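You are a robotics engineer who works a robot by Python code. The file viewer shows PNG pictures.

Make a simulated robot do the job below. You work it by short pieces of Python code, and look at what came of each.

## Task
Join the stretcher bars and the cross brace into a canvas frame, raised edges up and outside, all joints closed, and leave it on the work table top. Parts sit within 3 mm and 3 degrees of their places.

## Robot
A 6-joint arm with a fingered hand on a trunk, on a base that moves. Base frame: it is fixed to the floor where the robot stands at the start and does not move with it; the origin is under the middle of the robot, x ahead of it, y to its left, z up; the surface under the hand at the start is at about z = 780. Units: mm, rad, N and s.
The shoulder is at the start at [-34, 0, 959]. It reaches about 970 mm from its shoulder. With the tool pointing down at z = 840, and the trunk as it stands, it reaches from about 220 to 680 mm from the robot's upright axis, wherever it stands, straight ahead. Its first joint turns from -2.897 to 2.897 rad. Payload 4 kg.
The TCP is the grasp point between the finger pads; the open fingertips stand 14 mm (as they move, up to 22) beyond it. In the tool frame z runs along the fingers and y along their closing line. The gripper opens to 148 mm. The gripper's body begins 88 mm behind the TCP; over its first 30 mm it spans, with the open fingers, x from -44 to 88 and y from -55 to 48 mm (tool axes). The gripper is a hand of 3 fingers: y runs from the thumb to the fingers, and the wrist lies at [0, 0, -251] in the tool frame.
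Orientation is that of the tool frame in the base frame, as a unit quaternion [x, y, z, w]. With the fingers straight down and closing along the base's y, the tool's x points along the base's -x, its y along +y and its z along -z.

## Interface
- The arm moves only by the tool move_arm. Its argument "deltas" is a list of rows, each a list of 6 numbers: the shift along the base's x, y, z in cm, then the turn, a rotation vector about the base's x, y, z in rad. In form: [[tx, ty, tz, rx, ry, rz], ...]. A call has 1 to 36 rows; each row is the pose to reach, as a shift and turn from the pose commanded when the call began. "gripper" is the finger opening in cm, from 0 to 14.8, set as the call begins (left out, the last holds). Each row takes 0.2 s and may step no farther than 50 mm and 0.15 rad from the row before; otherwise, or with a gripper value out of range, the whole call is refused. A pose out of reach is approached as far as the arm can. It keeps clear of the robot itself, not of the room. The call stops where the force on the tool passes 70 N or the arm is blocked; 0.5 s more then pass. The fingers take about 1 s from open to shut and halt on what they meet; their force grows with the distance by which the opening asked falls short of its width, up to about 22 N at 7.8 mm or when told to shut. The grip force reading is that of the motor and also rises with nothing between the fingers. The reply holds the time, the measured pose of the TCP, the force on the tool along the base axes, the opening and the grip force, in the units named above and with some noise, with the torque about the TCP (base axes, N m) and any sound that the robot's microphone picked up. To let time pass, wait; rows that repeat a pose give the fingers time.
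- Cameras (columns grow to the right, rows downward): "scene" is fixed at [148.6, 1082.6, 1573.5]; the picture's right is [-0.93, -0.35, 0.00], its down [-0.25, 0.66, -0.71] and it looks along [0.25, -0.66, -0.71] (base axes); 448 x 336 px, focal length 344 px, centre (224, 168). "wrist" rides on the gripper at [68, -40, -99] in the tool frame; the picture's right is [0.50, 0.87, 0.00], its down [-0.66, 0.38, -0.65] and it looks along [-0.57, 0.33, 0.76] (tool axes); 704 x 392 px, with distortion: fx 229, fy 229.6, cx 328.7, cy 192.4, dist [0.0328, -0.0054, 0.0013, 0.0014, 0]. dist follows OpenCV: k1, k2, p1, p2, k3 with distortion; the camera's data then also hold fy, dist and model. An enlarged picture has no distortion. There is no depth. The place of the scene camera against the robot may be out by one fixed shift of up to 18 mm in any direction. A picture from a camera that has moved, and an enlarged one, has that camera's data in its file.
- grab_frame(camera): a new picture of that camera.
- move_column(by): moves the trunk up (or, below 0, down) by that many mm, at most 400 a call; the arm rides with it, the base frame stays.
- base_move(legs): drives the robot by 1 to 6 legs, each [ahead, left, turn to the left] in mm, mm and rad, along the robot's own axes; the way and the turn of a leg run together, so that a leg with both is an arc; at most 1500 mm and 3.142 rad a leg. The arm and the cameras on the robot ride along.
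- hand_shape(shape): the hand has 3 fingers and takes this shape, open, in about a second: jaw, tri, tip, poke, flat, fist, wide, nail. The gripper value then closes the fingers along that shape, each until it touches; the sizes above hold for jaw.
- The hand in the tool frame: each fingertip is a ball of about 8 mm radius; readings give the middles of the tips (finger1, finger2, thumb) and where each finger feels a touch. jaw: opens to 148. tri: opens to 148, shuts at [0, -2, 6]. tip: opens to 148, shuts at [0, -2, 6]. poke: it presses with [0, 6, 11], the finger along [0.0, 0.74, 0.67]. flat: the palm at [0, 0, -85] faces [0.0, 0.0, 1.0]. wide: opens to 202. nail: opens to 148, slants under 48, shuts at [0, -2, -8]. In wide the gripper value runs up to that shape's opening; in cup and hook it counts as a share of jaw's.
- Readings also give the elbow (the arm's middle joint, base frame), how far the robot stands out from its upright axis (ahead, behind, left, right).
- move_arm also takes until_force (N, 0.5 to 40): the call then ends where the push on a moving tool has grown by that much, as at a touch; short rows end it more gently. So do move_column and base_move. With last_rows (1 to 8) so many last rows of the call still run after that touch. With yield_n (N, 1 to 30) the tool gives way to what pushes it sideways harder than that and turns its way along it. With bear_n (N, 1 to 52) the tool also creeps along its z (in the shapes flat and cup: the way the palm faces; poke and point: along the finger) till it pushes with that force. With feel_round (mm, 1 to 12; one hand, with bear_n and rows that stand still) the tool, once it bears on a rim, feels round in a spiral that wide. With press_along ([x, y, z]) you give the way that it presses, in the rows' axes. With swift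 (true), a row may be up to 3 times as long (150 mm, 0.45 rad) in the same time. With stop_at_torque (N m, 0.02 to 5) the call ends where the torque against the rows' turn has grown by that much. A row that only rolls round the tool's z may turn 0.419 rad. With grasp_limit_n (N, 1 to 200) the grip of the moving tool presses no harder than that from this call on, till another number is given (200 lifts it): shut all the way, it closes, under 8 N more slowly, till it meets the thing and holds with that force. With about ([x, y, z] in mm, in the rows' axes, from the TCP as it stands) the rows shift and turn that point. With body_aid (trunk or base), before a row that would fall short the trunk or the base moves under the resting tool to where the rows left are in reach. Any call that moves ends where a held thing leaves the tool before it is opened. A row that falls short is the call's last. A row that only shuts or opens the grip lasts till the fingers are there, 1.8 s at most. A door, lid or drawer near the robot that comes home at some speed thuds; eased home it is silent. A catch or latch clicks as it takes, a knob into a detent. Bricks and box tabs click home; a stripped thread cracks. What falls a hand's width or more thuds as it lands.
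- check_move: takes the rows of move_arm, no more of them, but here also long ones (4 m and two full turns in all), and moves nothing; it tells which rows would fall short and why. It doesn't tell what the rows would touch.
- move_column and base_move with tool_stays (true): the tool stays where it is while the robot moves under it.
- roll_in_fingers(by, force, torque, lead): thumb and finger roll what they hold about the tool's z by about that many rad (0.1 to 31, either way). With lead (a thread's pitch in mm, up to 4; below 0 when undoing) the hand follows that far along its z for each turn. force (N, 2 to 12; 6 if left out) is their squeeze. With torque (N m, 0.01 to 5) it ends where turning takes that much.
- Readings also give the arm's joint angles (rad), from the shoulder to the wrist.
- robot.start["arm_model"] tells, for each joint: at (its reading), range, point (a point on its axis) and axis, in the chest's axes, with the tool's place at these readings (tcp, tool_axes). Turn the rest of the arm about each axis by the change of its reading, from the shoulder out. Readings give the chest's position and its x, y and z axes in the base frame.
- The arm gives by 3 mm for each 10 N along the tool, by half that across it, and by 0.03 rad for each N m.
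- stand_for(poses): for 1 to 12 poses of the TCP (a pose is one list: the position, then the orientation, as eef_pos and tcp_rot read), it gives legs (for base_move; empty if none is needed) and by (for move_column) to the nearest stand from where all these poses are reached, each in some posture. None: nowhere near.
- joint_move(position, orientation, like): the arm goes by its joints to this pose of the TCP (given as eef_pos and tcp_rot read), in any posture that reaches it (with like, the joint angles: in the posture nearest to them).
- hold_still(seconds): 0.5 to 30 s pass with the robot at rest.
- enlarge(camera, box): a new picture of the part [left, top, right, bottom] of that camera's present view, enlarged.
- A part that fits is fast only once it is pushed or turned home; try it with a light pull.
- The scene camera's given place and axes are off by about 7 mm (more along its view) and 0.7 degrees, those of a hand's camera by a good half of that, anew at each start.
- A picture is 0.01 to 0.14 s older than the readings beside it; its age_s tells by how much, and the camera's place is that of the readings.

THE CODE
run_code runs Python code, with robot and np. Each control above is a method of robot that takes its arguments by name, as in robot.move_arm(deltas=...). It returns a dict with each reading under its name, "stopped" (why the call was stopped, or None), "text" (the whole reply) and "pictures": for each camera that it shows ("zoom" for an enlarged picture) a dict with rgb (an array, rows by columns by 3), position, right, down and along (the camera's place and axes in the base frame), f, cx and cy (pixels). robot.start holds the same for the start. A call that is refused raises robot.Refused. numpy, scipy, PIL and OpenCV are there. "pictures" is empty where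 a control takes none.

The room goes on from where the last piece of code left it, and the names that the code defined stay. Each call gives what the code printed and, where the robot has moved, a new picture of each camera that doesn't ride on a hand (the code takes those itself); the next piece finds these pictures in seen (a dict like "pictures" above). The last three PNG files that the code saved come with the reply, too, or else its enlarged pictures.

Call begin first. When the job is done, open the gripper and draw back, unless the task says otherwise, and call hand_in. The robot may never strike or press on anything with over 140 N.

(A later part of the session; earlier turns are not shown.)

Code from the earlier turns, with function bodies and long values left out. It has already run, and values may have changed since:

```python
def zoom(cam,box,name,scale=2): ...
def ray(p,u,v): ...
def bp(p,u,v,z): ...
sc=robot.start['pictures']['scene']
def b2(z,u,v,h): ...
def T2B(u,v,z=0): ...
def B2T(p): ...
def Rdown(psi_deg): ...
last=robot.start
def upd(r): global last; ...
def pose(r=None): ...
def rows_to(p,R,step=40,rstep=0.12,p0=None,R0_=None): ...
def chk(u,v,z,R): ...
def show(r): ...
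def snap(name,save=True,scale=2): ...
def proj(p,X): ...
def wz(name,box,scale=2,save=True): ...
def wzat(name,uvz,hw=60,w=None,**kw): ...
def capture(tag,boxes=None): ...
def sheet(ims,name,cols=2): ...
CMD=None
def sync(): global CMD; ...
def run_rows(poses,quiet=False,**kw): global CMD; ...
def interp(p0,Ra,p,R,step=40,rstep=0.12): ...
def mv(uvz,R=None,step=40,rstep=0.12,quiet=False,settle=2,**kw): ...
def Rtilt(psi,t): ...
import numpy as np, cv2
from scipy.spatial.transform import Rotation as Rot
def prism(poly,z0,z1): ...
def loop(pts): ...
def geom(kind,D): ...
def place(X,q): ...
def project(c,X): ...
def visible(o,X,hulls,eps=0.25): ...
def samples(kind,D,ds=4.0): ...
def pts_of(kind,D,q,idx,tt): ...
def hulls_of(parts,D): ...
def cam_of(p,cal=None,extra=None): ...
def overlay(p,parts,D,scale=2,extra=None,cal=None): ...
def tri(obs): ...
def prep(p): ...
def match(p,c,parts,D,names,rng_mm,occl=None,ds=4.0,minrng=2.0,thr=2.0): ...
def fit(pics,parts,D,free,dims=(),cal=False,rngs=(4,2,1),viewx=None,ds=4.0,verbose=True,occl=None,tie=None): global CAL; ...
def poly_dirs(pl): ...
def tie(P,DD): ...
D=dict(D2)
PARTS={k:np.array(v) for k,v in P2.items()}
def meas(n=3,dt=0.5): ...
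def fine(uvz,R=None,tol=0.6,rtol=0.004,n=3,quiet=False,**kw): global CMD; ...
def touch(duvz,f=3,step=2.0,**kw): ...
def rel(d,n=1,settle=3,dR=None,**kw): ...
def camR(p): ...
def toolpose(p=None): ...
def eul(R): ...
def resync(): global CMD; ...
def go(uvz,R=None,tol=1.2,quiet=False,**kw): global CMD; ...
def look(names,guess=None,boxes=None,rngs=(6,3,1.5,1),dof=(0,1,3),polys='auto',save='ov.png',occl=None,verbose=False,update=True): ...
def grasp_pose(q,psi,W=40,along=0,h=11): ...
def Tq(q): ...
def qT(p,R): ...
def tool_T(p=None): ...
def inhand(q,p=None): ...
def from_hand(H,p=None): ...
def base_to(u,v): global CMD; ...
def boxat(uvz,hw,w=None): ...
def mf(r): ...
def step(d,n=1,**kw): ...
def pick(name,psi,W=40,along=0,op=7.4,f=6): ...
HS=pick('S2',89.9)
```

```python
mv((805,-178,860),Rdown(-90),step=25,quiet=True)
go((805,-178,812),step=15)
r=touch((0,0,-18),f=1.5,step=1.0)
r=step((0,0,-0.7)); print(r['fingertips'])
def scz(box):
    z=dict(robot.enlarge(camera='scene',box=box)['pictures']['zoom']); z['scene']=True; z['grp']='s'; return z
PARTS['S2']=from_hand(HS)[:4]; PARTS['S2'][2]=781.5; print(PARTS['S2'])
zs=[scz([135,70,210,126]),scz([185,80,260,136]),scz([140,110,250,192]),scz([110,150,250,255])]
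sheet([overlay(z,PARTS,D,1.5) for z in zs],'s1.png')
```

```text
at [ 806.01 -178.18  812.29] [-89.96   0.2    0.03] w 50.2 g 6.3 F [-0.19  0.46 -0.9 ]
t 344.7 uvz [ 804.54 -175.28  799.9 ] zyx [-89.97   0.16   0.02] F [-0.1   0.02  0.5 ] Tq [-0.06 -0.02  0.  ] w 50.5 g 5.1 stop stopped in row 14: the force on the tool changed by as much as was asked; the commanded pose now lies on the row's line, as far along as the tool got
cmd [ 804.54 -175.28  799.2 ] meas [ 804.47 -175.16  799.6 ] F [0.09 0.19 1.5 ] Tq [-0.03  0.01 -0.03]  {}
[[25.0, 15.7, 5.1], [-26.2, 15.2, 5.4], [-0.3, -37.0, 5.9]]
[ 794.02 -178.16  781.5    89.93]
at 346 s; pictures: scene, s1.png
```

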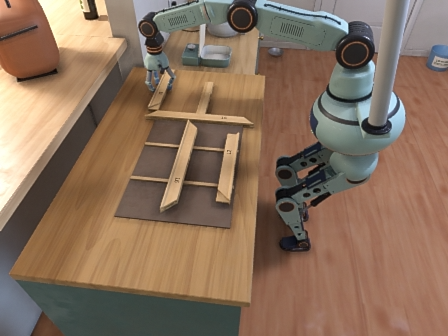

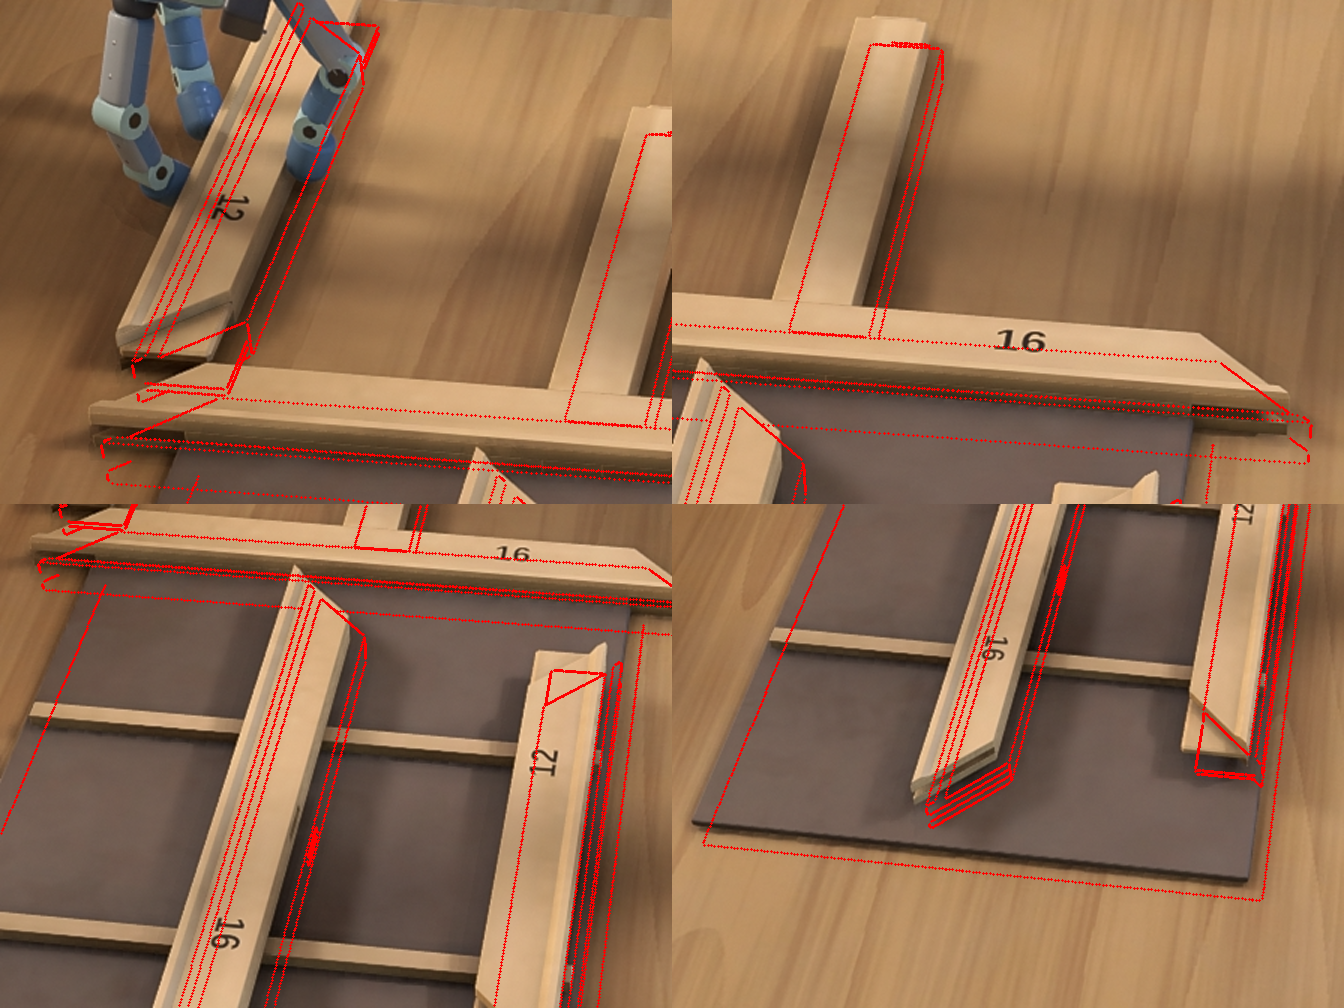

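```python
PARTS['L1']=np.array([608.5,8.8,781.5,180.0]); PARTS['B']=np.array([608.2,-123.6,781.5,-90.1]); PARTS['S1']=np.array([472.9,252,796.25,-90.07])
CALS=np.array([0,0,0,-0.0097,0.0055,0.])
fit(zs,PARTS,D,{n:[] for n in('L1','B','S1','L2')},rngs=(8,5,3,2,1),viewx=(6,0.006))
e=fit.ex['s']; Ra=Rot.from_rotvec(CALS[3:]); CALS=np.r_[CALS[:3]+Ra.apply(e[:3]),(Ra*Rot.from_rotvec(e[3:])).as_rotvec()]; print(CALS[:3],np.degrees(CALS[3:]))
P,_=fit(zs,PARTS,D,{n:[0,1,3] for n in('L1','B','S1','L2','S2')},rngs=(4,2,1,1))
print(P,fit.sd)
sheet([overlay(z,P,D,1.5) for z in zs],'s1.png')
```

```text
rng 8 n 3645 med 1.459 inl 0.35
rng 5 n 3645 med 0.766 inl 0.57
rng 3 n 3615 med 0.436 inl 0.71
rng 2 n 3609 med 0.358 inl 0.78
rng 1 n 3594 med 0.281 inl 0.87
[ 7.45  8.39 -5.6 ] [-0.21  0.09 -0.39]
rng 4 n 4134 med 0.524 inl 0.7
rng 2 n 4072 med 0.314 inl 0.82
rng 1 n 4029 med 0.223 inl 0.89
rng 1 n 4041 med 0.218 inl 0.9
{'L1': array([608.59,   8.7 , 781.5 , 180.  ]), 'L2': array([621.98, 254.14, 796.25,  89.94]), 'S1': array([472.87, 252.35, 796.25, -89.93]), 'S2': array([ 794.37, -177.37,  781.5 ,   90.21]), 'B': array([ 608.06, -122.29,  781.5 ,  -90.04]), 'M': array([609.6 , 252.3 , 787.49,  -0.12])} {'L10': np.float64(0.16), 'L11': np.float64(0.06), 'L13': np.float64(0.03), 'B0': np.float64(0.04), 'B1': np.float64(0.2), 'B3': np.float64(0.04), 'S10': np.float64(0.04), 'S11': np.float64(0.15), 'S13': np.float64(0.03), 'L20': np.float64(0.04), 'L21': np.float64(0.14), 'L23': np.float64(0.02), 'S20': np.float64(0.06), 'S21': np.float64(0.13), 'S23': np.float64(0.04)}
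at 346 s; pictures: s1.png
```

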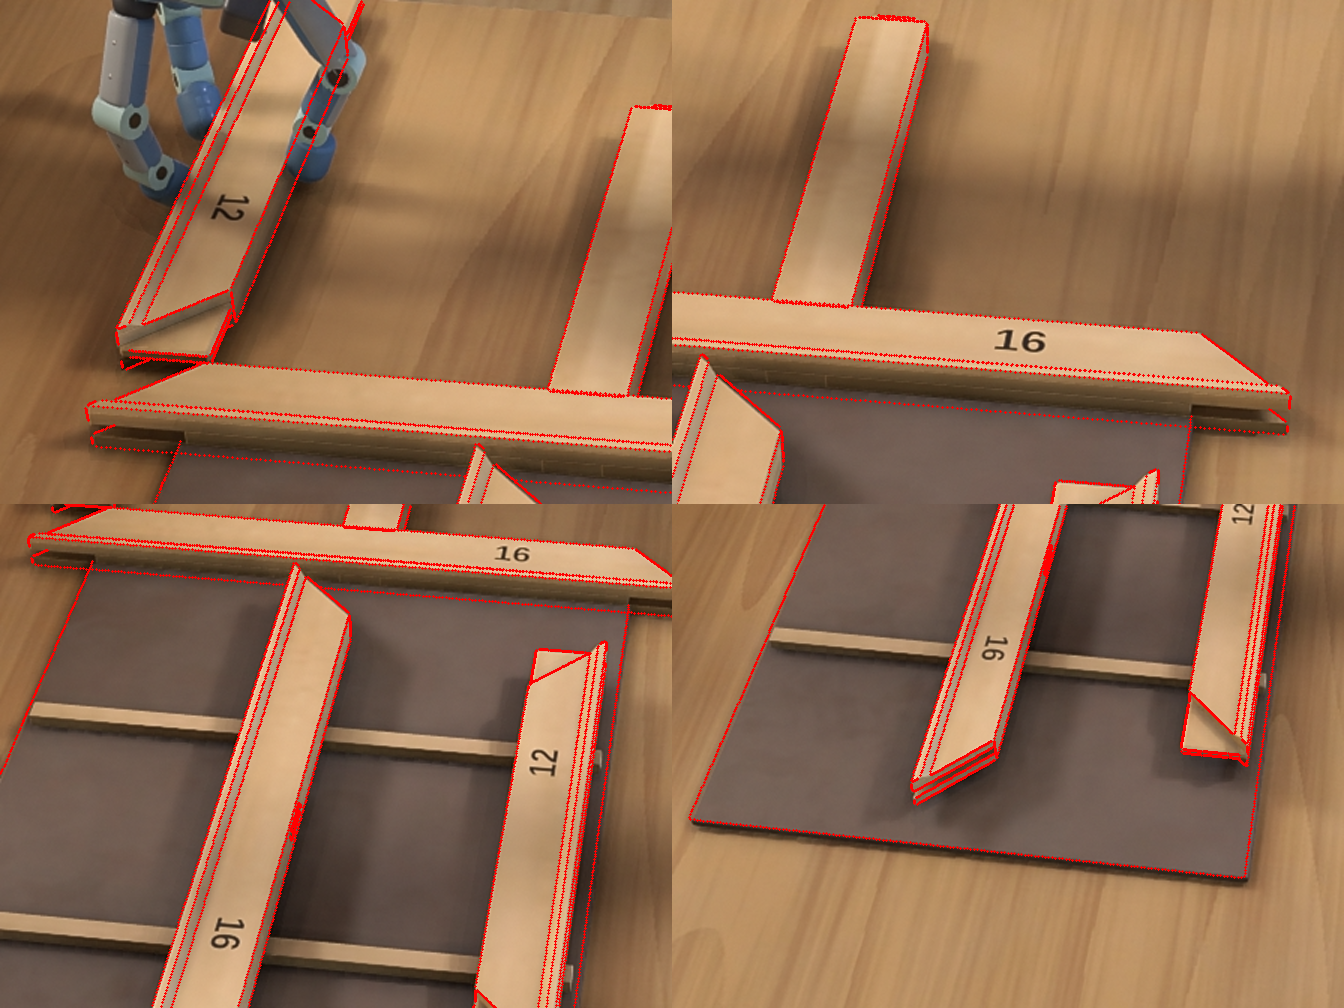

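```python
PARTS.update(P)
def sfit(names,guess=None,boxes=None,rngs=(5,3,1.5,1),save='s1.png',update=True):
    zs=[scz(b) for b in (boxes or [[135,70,210,126],[190,78,265,134]])]
    P={k:np.array(v,float) for k,v in PARTS.items()}
    for k,v in (guess or {}).items(): P[k]=np.array(v,float)
    P,_=fit(zs,P,D,{n:[0,1,3] for n in names},rngs=rngs,verbose=False)
    for n in names:
        print(n,P[n],[float(v) for k,v in fit.sd.items() if k[:-1]==n])
        if update: PARTS[n]=P[n]
    if save: sheet([overlay(z,P,D,1.5) for z in zs]+[cv2.resize(z['rgb'],None,fx=1.5,fy=1.5,interpolation=cv2.INTER_CUBIC) for z in zs],save)
    return P
step((0,11,0),n=4)
for i in range(6):
    r=step((0,3,0),n=2)
    if abs(mf(r)[1])>2.5: break
P=sfit(['L1','B','S2'],{'S2':PARTS['S2']+[0,11+3*(i+1),0,0]})
```

```text
cmd [ 804.54 -164.28  799.2 ] meas [ 805.76 -165.07  800.5 ] F [-0.12 -0.4   0.35] Tq [-0.01 -0.02 -0.01]  {}
cmd [ 804.54 -161.28  799.2 ] meas [ 806.13 -161.14  800.3 ] F [-0.02 -0.38  0.1 ] Tq [-0.03  0.01 -0.02]  {}
cmd [ 804.54 -158.28  799.2 ] meas [ 805.75 -158.98  799.8 ] F [-0.11 -0.23 -0.11] Tq [-0.06  0.02  0.04]  {}
cmd [ 804.54 -155.28  799.2 ] meas [ 806.23 -157.45  800.3 ] F [-0.36  0.07 -0.2 ] Tq [-0.02  0.05  0.01]  {}
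cmd [ 804.54 -152.28  799.2 ] meas [ 805.48 -154.69  801.4 ] F [-0.39  0.17 -0.74] Tq [-0.06  0.    0.02]  {}
cmd [ 804.54 -149.28  799.2 ] meas [ 806.19 -151.05  800.9 ] F [ 0.27  0.25 -0.34] Tq [-0.06  0.   -0.03]  {}
cmd [ 804.54 -146.28  799.2 ] meas [ 806.15 -147.53  799.9 ] F [-0.16 -0.15 -0.33] Tq [-0.01  0.    0.01]  {}
L1 [608.68   8.62 781.5  179.99] [0.17, 0.07, 0.03]
B [ 608.04 -122.21  781.5   -90.04] [0.05, 0.2, 0.04]
S2 [ 793.41 -148.92  781.5    90.35] [0.06, 0.2, 0.04]
at 354 s; pictures: scene, s1.png
```

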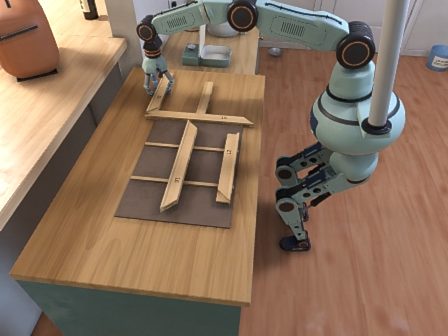

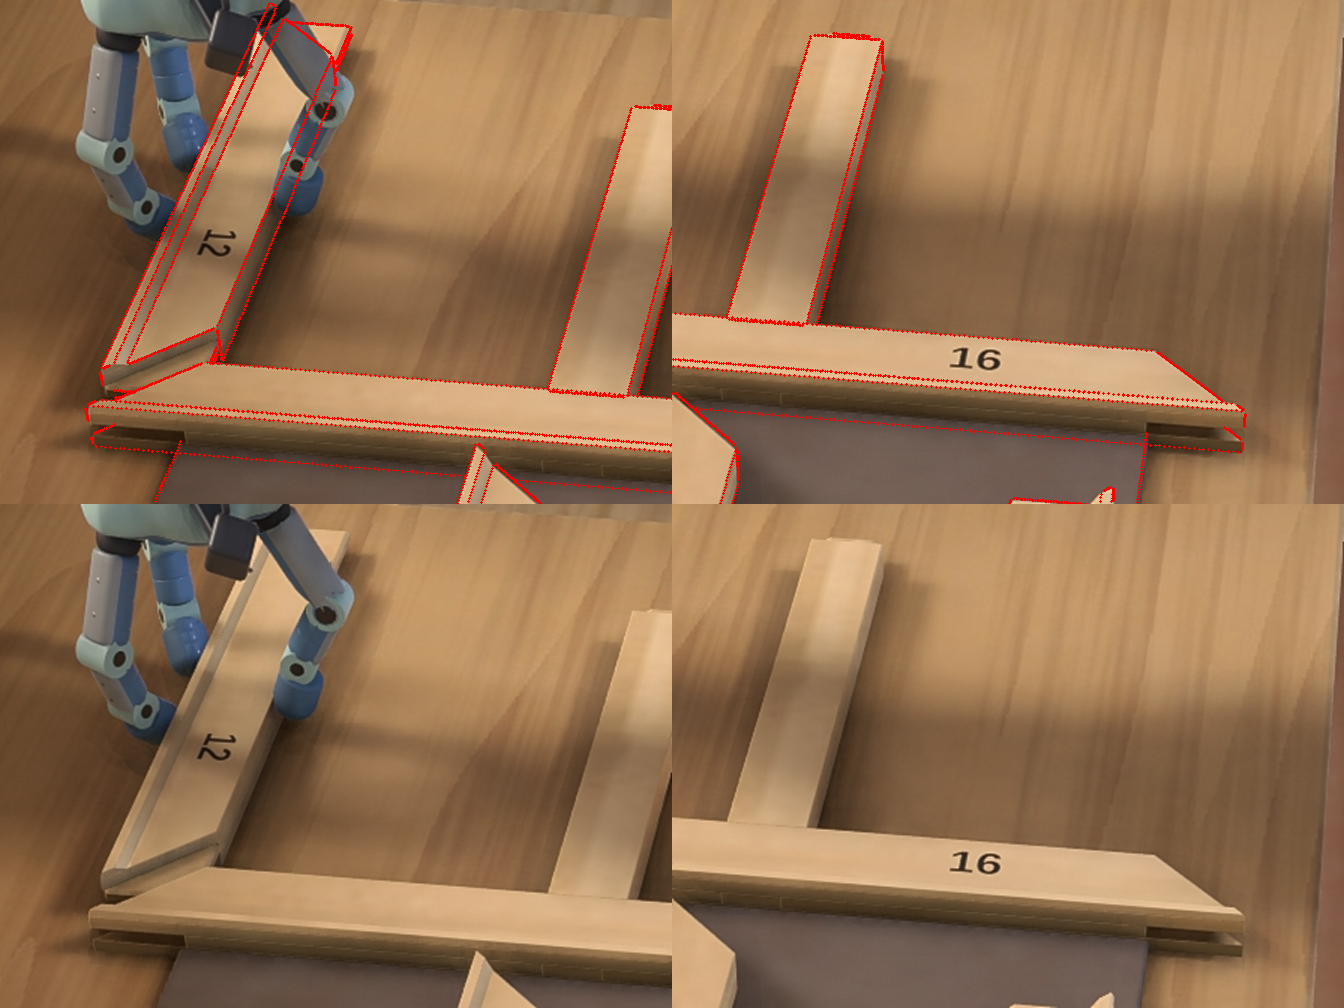

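```python
step((0,9,-0.5),n=3)
for i in range(4):
    r=step((0,4,0),n=2)
    if abs(mf(r)[1])>2.2: break
P=sfit(['L1','B','S2'],{'S2':PARTS['S2']+[0,9+4*(i+1),0,0]})
```

```text
cmd [ 804.54 -137.28  798.7 ] meas [ 804.43 -139.16  799.4 ] F [ 0.51 -0.91  2.5 ] Tq [-0.03  0.02  0.08]  {}
cmd [ 804.54 -133.28  798.7 ] meas [ 803.56 -135.23  800.6 ] F [-0.09 -1.    2.13] Tq [-0.01  0.03  0.03]  {}
cmd [ 804.54 -129.28  798.7 ] meas [ 804.9  -130.31  799.8 ] F [ 0.51 -0.21  0.51] Tq [-0.02  0.01  0.  ]  {}
cmd [ 804.54 -125.28  798.7 ] meas [ 805.05 -126.43  799.8 ] F [ 0.17 -0.71  2.24] Tq [-0.01  0.03 -0.01]  {}
cmd [ 804.54 -121.28  798.7 ] meas [ 804.38 -123.38  800.1 ] F [-0.43 -0.69  0.89] Tq [-0.04  0.06 -0.01]  {}
L1 [608.63   8.61 781.5  179.98] [0.17, 0.07, 0.03]
B [ 608.04 -122.23  781.5   -90.03] [0.05, 0.21, 0.04]
S2 [ 793.16 -125.33  781.5    90.43] [0.06, 0.14, 0.04]
at 359 s; pictures: scene, s1.png
```

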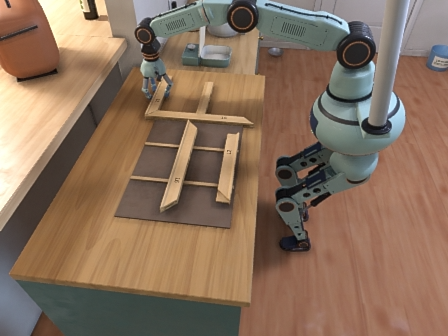

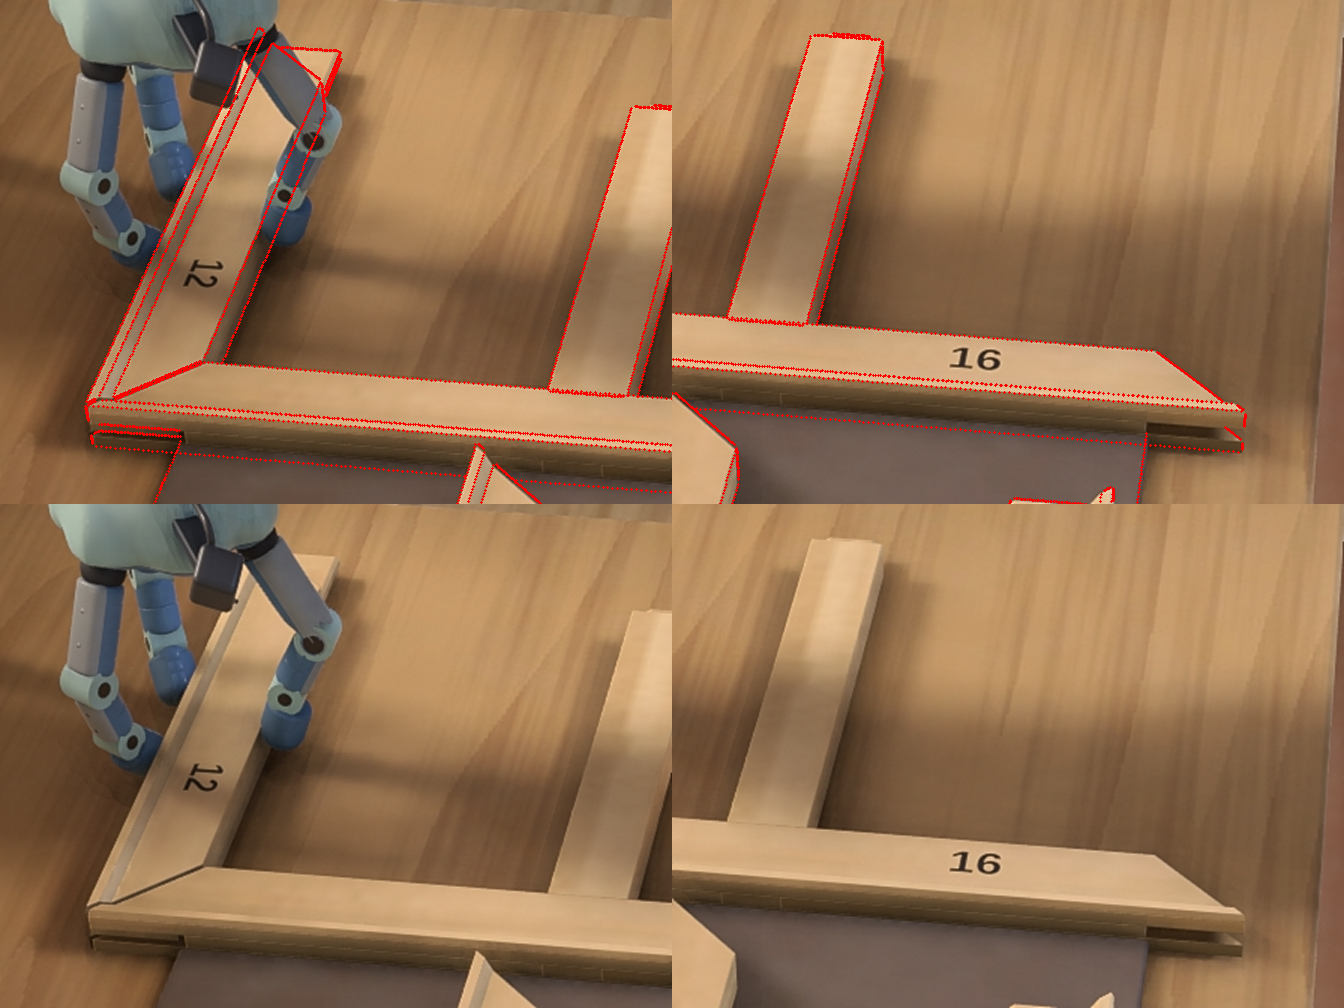

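```python
r=step((0,1.5,0))
def release(up=45):
    run_rows([CMD]*4,gripper=last['width']/10+0.9,quiet=True)
    run_rows([CMD]*2,gripper=7.6,quiet=True)
    rel((0,0,up),n=4,quiet=True)
release()
mv((700,-100,900),Rdown(-90),gripper=14.8,quiet=True)
mv((560,-20,900),Rdown(-90),quiet=True)
base_to(85,60)
mv((470,330,900),Rdown(-95))
P=look(['S1','L2'],rngs=(4,2,1,0.7),update=False)
P=sfit(['L1','B','S2'],{'S2':PARTS['S2']+[0,1,0,0]})
```

```text
cmd [ 804.54 -119.78  798.7 ] meas [ 804.67 -120.15  800.9 ] F [ 0.09 -0.5   0.1 ] Tq [-0.01  0.01  0.  ]  {}
t 369.7 uvz [510.83 129.45 900.7 ] zyx [-90.13   0.2   -0.3 ] F [-0.17  0.15  0.3 ] Tq [ 0.01  0.02 -0.01] w 147.9 g 0.0 stop None
base [84.34 56.25] 0.22394487827058152
t 371.9 uvz [469.5  328.62 900.3 ] zyx [-94.86   0.01  -0.16] F [-0.36 -0.22  0.2 ] Tq [-0.04 -0.03  0.01] w 147.9 g 0.1 stop None
S1 [471.71 252.65 796.25 -89.98] [0.03, 0.03, 0.02]
L2 [621.66 255.06 796.25  89.82] [0.03, 0.1, 0.02]
L1 [608.65   8.68 781.5  179.93] [0.15, 0.08, 0.04]
B [ 608.04 -124.18  781.5   -90.05] [0.05, 0.29, 0.04]
S2 [ 794.97 -123.29  781.5    90.36] [0.05, 0.15, 0.03]
at 372 s; pictures: scene, ov.png, s1.png
```

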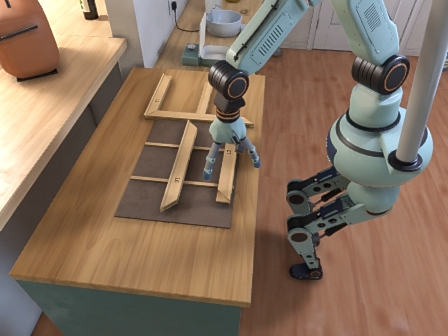

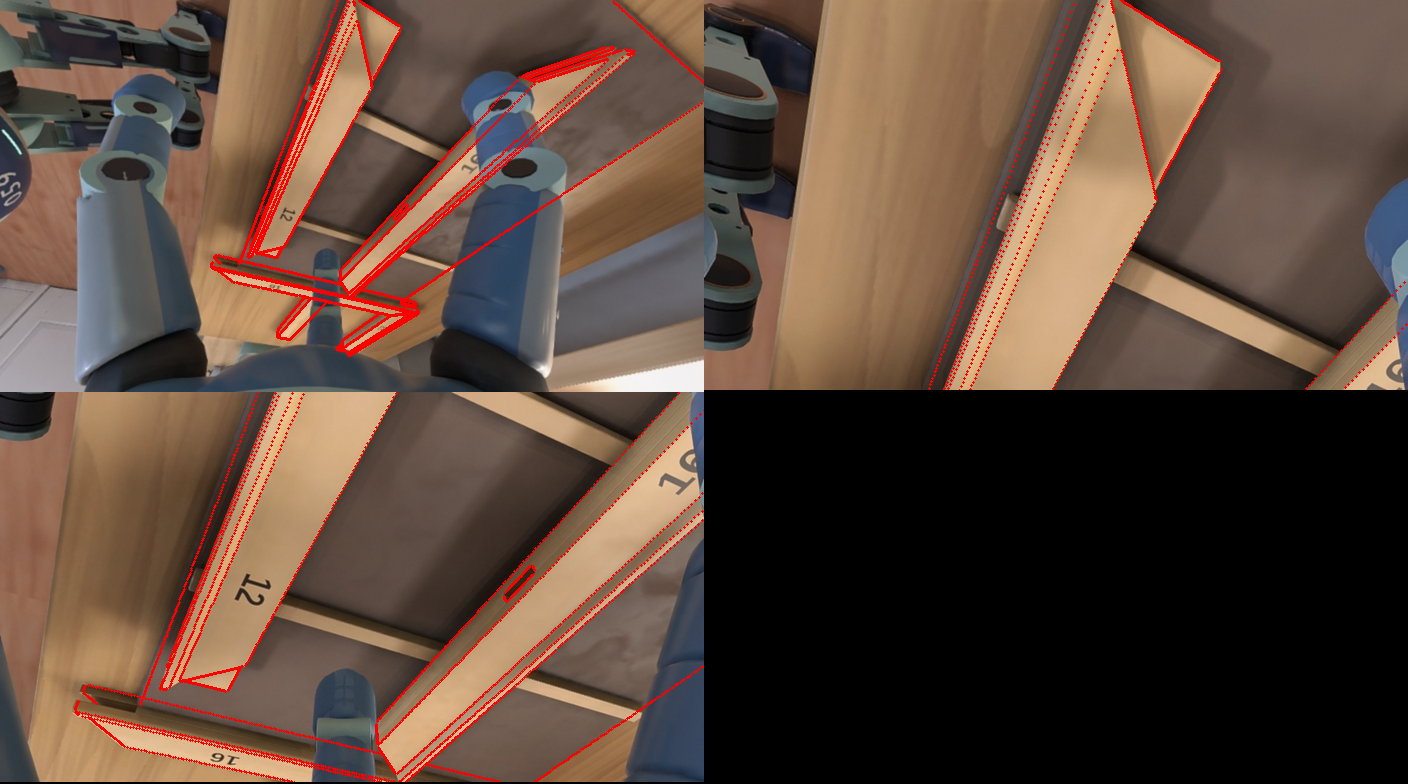

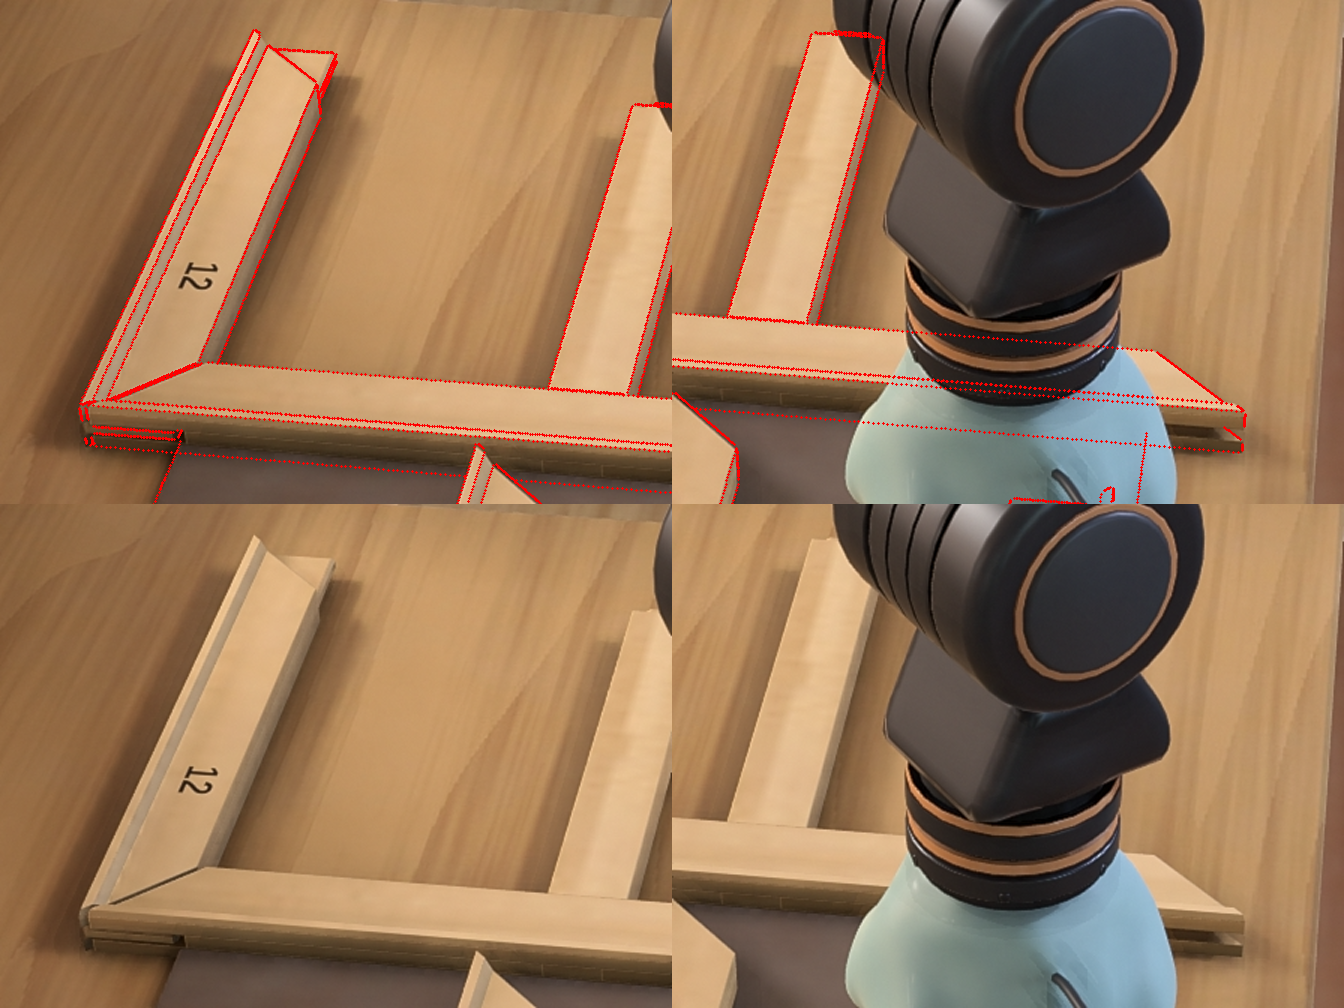

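```python
PARTS['S1']=np.array([472.3,252.4,796.25,-90.0])
HS=pick('S1',-90)
if HS is not None:
    r=rel((0,0,20),n=4); r=rel((0,0,45),n=3); print(r.get('mean force'),r['fingertips'])
    mv((434,-178,878),Rdown(-90),step=25)
    print(chk(434,-178,799,Rdown(-90))['text'])
```

```text
g [481.97 252.4  813.25]
at [482.57 252.51 835.21] [-89.98  -0.02  -0.01] w 74.1 g 0.1 F [-0.29 -0.75 -0.5 ]
t 378.1 uvz [482.66 250.05 812.4 ] zyx [-90.04   0.     0.  ] F [-0.44 -0.1   0.3 ] Tq [-0.01  0.02  0.  ] w 74.1 g 0.1 stop None
at [481.85 252.09 812.96] [-90.05  -0.09  -0.02] w 74.1 g 0.1 F [ 0.22  0.87 -0.3 ]
t 382.6 uvz [481.74 251.73 812.1 ] zyx [-90.04   0.     0.  ] F [ 0.7  -0.07  0.1 ] Tq [-0.01 -0.02  0.02] w 52.5 g 5.9 stop None
[[25.9, 15.7, 4.9], [-24.1, 14.8, 5.3], [-0.3, -36.2, 6.2]] [[26.5, 10.1, 5.0], [-23.9, 8.8, 4.2], [0.0, -30.2, 4.9]] [0.06, 0.21, 0.27]
S1 [471.44 251.49 796.25 -90.88] [0.02, 0.15, 0.02]
inhand [ -0.84 -10.63  17.27] [-179.18   -0.1  -179.99]
t 385.3 uvz [480.67 253.23 831.8 ] zyx [-90.04   0.     0.  ] F [ 0.12  0.07 -0.8 ] Tq [ 0.02 -0.06 -0.01] w 52.1 g 6.2 stop None
t 386.6 uvz [484.33 251.38 877.8 ] zyx [-90.04   0.     0.  ] F [ 0.34 -0.29 -0.6 ] Tq [ 0.   -0.03 -0.03] w 52.1 g 6.3 stop None
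[-0.01, 0.07, -0.81] [[26.7, 14.7, 4.3], [-24.1, 14.8, 5.3], [-0.3, -36.2, 6.2]]
t 390.8 uvz [ 433.19 -178.82  877.3 ] zyx [-90.04   0.     0.  ] F [ 0.36 -0.19 -0.8 ] Tq [-0.03 -0.    0.02] w 52.1 g 6.4 stop None
every row is in reach
fingertips at the last pose, as now bent (base frame): [[473.0, -37.0, 794.0], [485.0, -86.0, 794.0], [430.0, -75.0, 793.0]]
at 391 s; pictures: scene, ov.png
```

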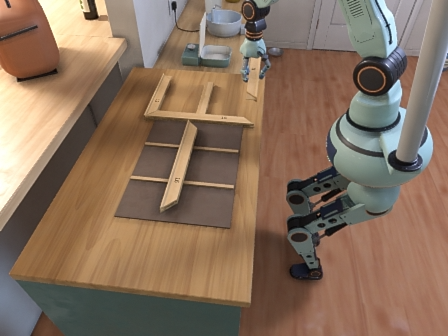

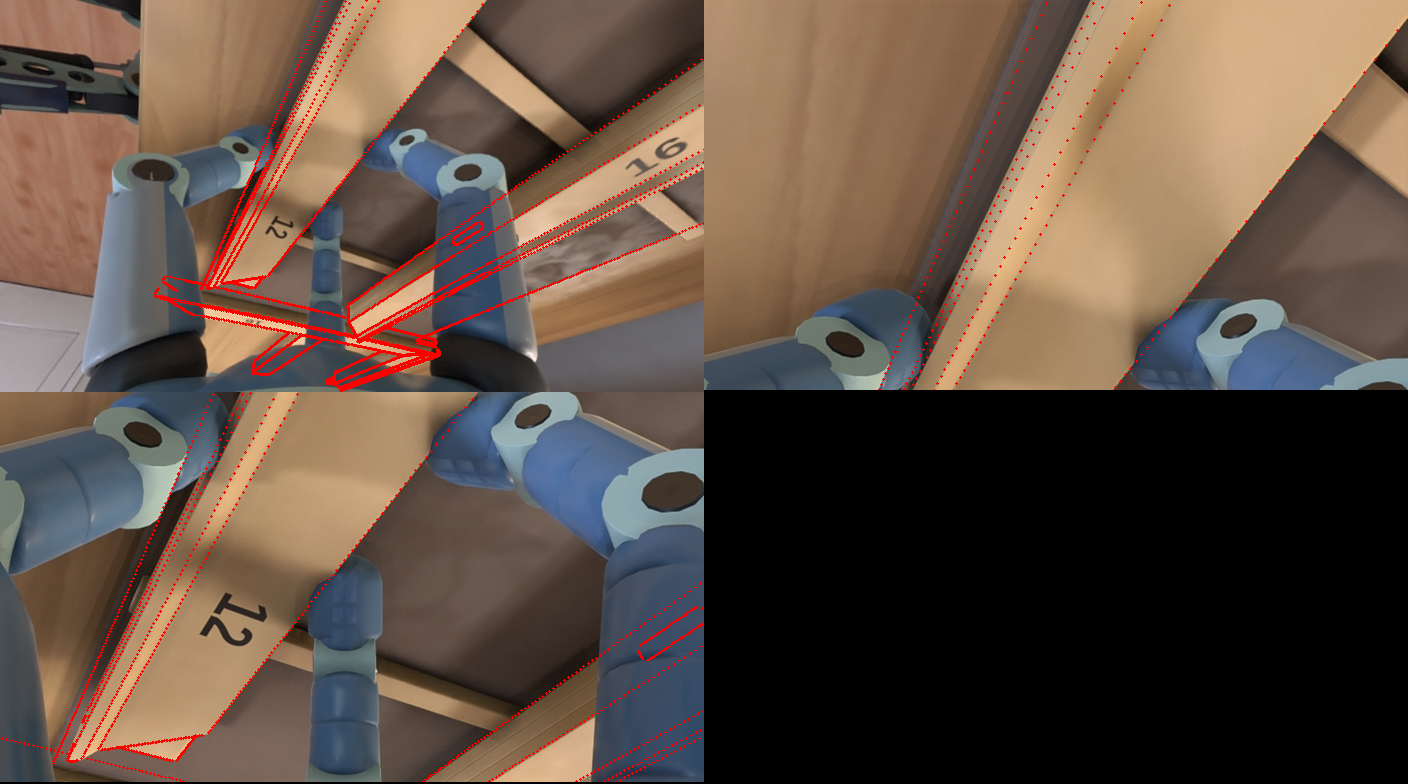

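```python
go((433.5,-178,812),Rdown(-89.6),step=15)
r=touch((0,0,-18),f=1.5,step=1.0)
r=step((0,0,-0.7)); print(r['fingertips'])
q=from_hand(HS)[:4]; q[2]=781.5; print(q)
P=sfit(['L1','B','S1'],{'S1':q},boxes=[[135,70,210,126],[200,75,275,131]])
```

```text
at [ 434.24 -178.4   811.36] [-89.52  -0.02  -0.03] w 52.1 g 6.0 F [-1.02 -0.36 -0.7 ]
t 396.1 uvz [ 434.06 -178.21  798.5 ] zyx [-89.56   0.     0.  ] F [-0.12 -0.07 -0.1 ] Tq [ 0.04  0.02 -0.01] w 52.1 g 6.0 stop stopped in row 14: the force on the tool changed by as much as was asked; the commanded pose now lies on the row's line, as far along as the tool got
cmd [ 434.06 -178.21  797.8 ] meas [ 434.28 -178.99  798.9 ] F [-0.3  -0.66 -0.01] Tq [-0.03  0.01 -0.01]  {}
[[26.7, 14.7, 4.3], [-24.1, 14.8, 5.3], [-0.3, -36.2, 6.2]]
[ 423.16 -178.17  781.5   -90.4 ]
L1 [608.65   8.61 781.5  180.01] [0.15, 0.08, 0.04]
B [ 608.09 -124.16  781.5   -90.02] [0.05, 0.24, 0.04]
S1 [ 424.38 -178.22  781.5   -89.6 ] [0.05, 0.13, 0.03]
at 397 s; pictures: scene, s1.png
```

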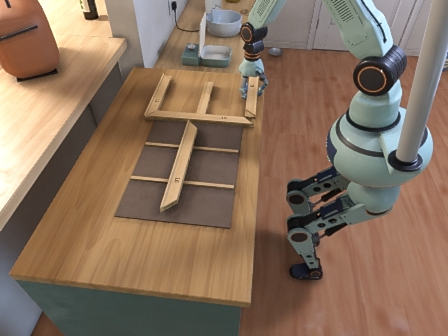

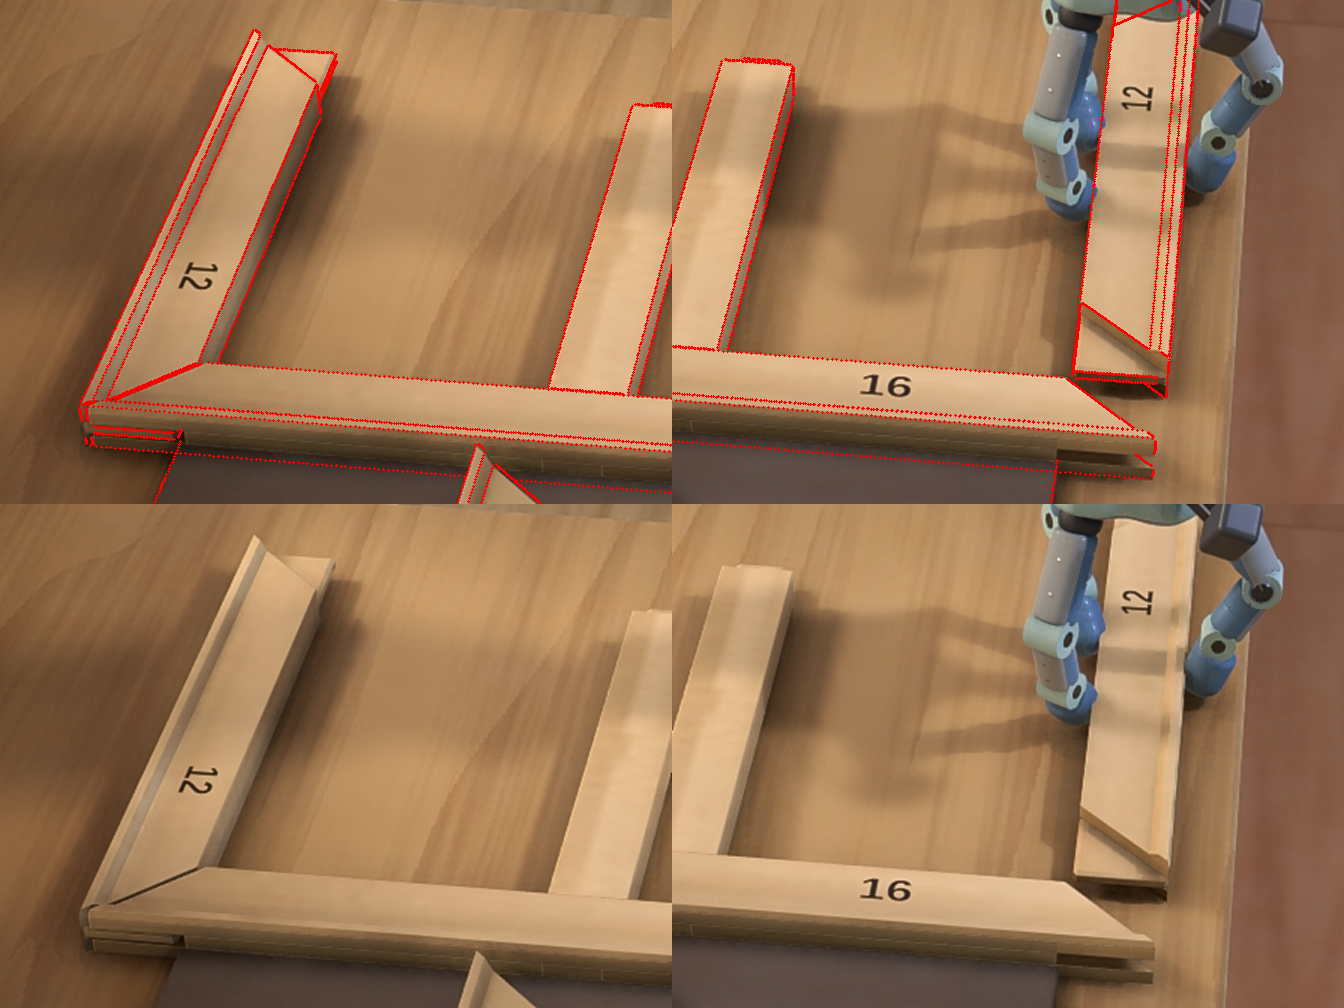

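```python
step((-1.6,0,-0.8),dR=(0,0,-0.8))
step((0,11,0),n=4)
for i in range(4):
    r=step((0,3,0),n=2)
    if abs(mf(r)[1])>2.5: break
BX=[[135,70,210,126],[200,75,275,131]]
P=sfit(['L1','B','S1'],{'S1':PARTS['S1']+[-1.6,11+3*(i+1),0,-0.8]},boxes=BX)
```

```text
cmd [ 432.46 -178.21  797.  ] meas [ 432.51 -179.47  798.9 ] F [ 1.19 -0.45  2.11] Tq [-0.    0.03  0.03]  {}
cmd [ 432.46 -167.21  797.  ] meas [ 431.46 -166.84  798.  ] F [ 0.14 -0.99  2.78] Tq [0. 0. 0.]  {}
cmd [ 432.46 -164.21  797.  ] meas [ 432.82 -163.88  797.7 ] F [-0.21 -1.03  3.28] Tq [-0.01  0.01  0.03]  {}
cmd [ 432.46 -161.21  797.  ] meas [ 432.63 -161.36  798.9 ] F [-0.06 -0.47  1.61] Tq [0.   0.01 0.02]  {}
cmd [ 432.46 -158.21  797.  ] meas [ 430.69 -159.22  799.8 ] F [-0.15 -0.4   0.49] Tq [-0.02  0.    0.  ]  {}
cmd [ 432.46 -155.21  797.  ] meas [ 431.08 -156.84  798.8 ] F [ 0.11 -0.99  2.43] Tq [ 0.02  0.03 -0.01]  {}
L1 [608.6    8.57 781.5  180.02] [0.16, 0.08, 0.04]
B [ 608.08 -122.53  781.5   -90.03] [0.05, 0.23, 0.04]
S1 [ 421.68 -156.09  781.5   -90.1 ] [0.05, 0.15, 0.03]
at 404 s; pictures: scene, s1.png
```

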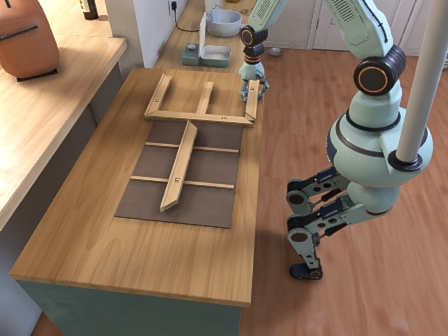

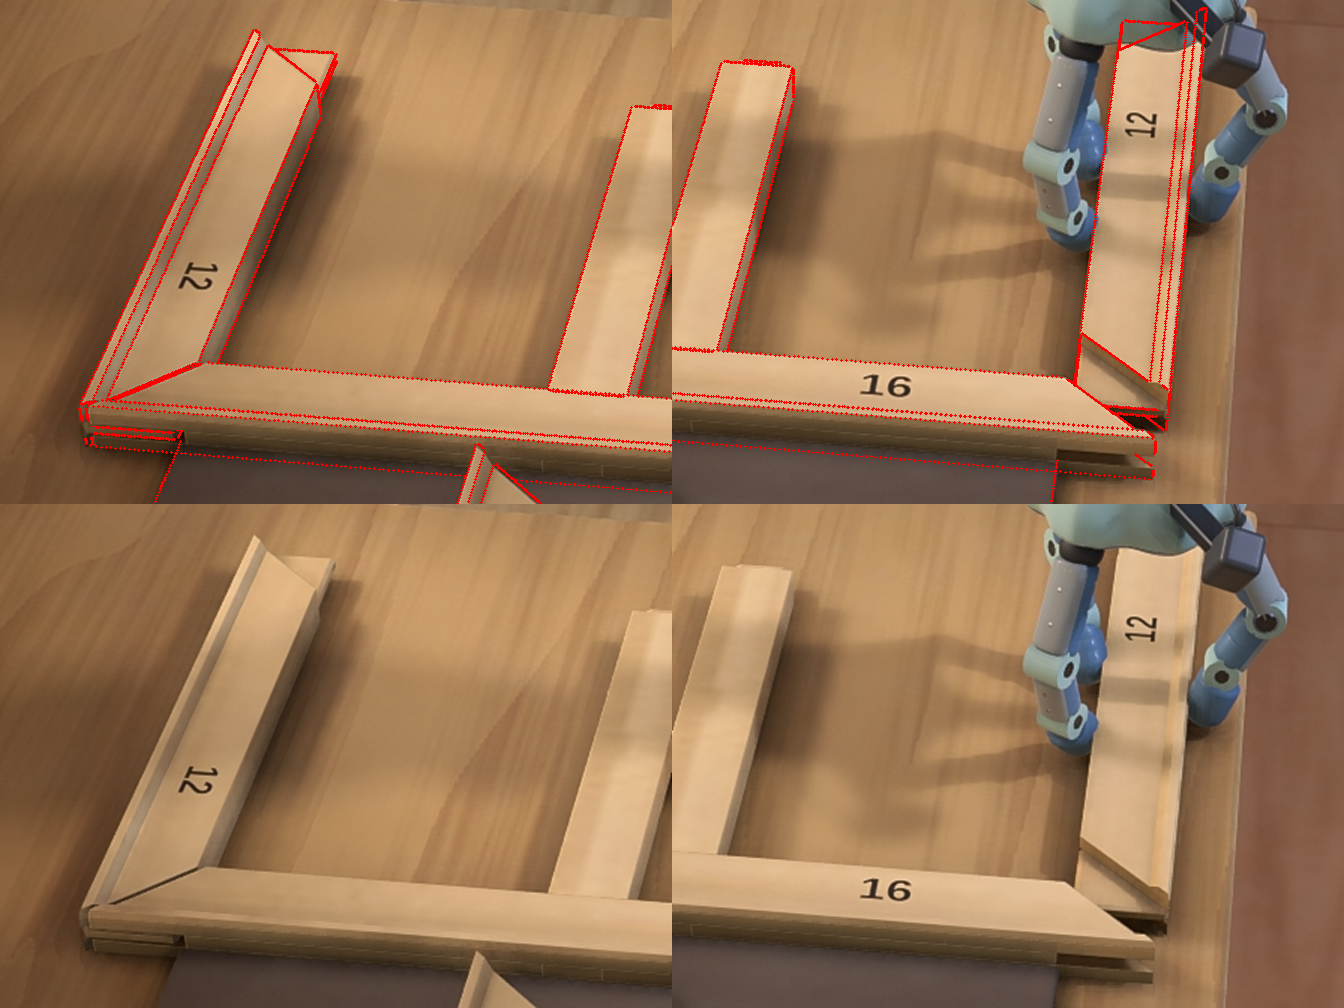

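```python
step((0.5,12,0),n=4,dR=(0,0,-0.2))
for i in range(5):
    r=step((0,4,0),n=2)
    if abs(mf(r)[1])>2.4: break
P=sfit(['L1','B','S1'],{'S1':PARTS['S1']+[0.5,12+4*(i+1),0,-0.2]},boxes=BX,save=None)
release()
mv((520,0,900),Rdown(-90),gripper=14.8,quiet=True)
mv((600,330,900),Rdown(-95))
P=sfit(['L1','B','S1','S2'],boxes=BX)
```

```text
cmd [ 432.96 -143.21  797.  ] meas [ 432.19 -142.99  798.2 ] F [-0.42  0.42  0.55] Tq [ 0.    0.08 -0.01]  {}
cmd [ 432.96 -139.21  797.  ] meas [ 431.92 -139.94  798.7 ] F [ 0.07 -1.15  2.55] Tq [-0.04  0.01  0.04]  {}
cmd [ 432.96 -135.21  797.  ] meas [ 431.42 -135.38  798.6 ] F [-0.06 -0.77  0.38] Tq [-0.02  0.03  0.03]  {}
cmd [ 432.96 -131.21  797.  ] meas [ 432.64 -130.53  799.6 ] F [-0.29 -0.62  0.66] Tq [-0.04  0.02  0.  ]  {}
cmd [ 432.96 -127.21  797.  ] meas [ 431.89 -126.11  799.8 ] F [ 0.53 -0.67  0.91] Tq [-0.01  0.03  0.  ]  {}
cmd [ 432.96 -123.21  797.  ] meas [ 432.91 -122.87  798.8 ] F [-0.5  -0.66  0.88] Tq [0.04 0.06 0.  ]  {}
L1 [608.18   8.54 781.5  180.05] [0.16, 0.08, 0.04]
B [ 608.08 -122.44  781.5   -90.03] [0.05, 0.22, 0.04]
S1 [ 422.46 -123.65  781.5   -90.57] [0.06, 0.14, 0.04]
t 418.8 uvz [597.85 330.2  901.4 ] zyx [-94.61   0.24   0.1 ] F [-0.12  0.75  0.3 ] Tq [ 0.04 -0.02  0.  ] w 147.4 g 0.0 stop None
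L1 [608.09   8.63 781.5  180.05] [0.16, 0.08, 0.04]
B [ 608.07 -122.47  781.5   -90.04] [0.05, 0.22, 0.04]
S1 [ 422.3  -122.95  781.5   -90.59] [0.05, 0.15, 0.03]
S2 [ 794.82 -123.47  781.5    90.29] [0.06, 0.15, 0.04]
at 419 s; pictures: scene, s1.png
```

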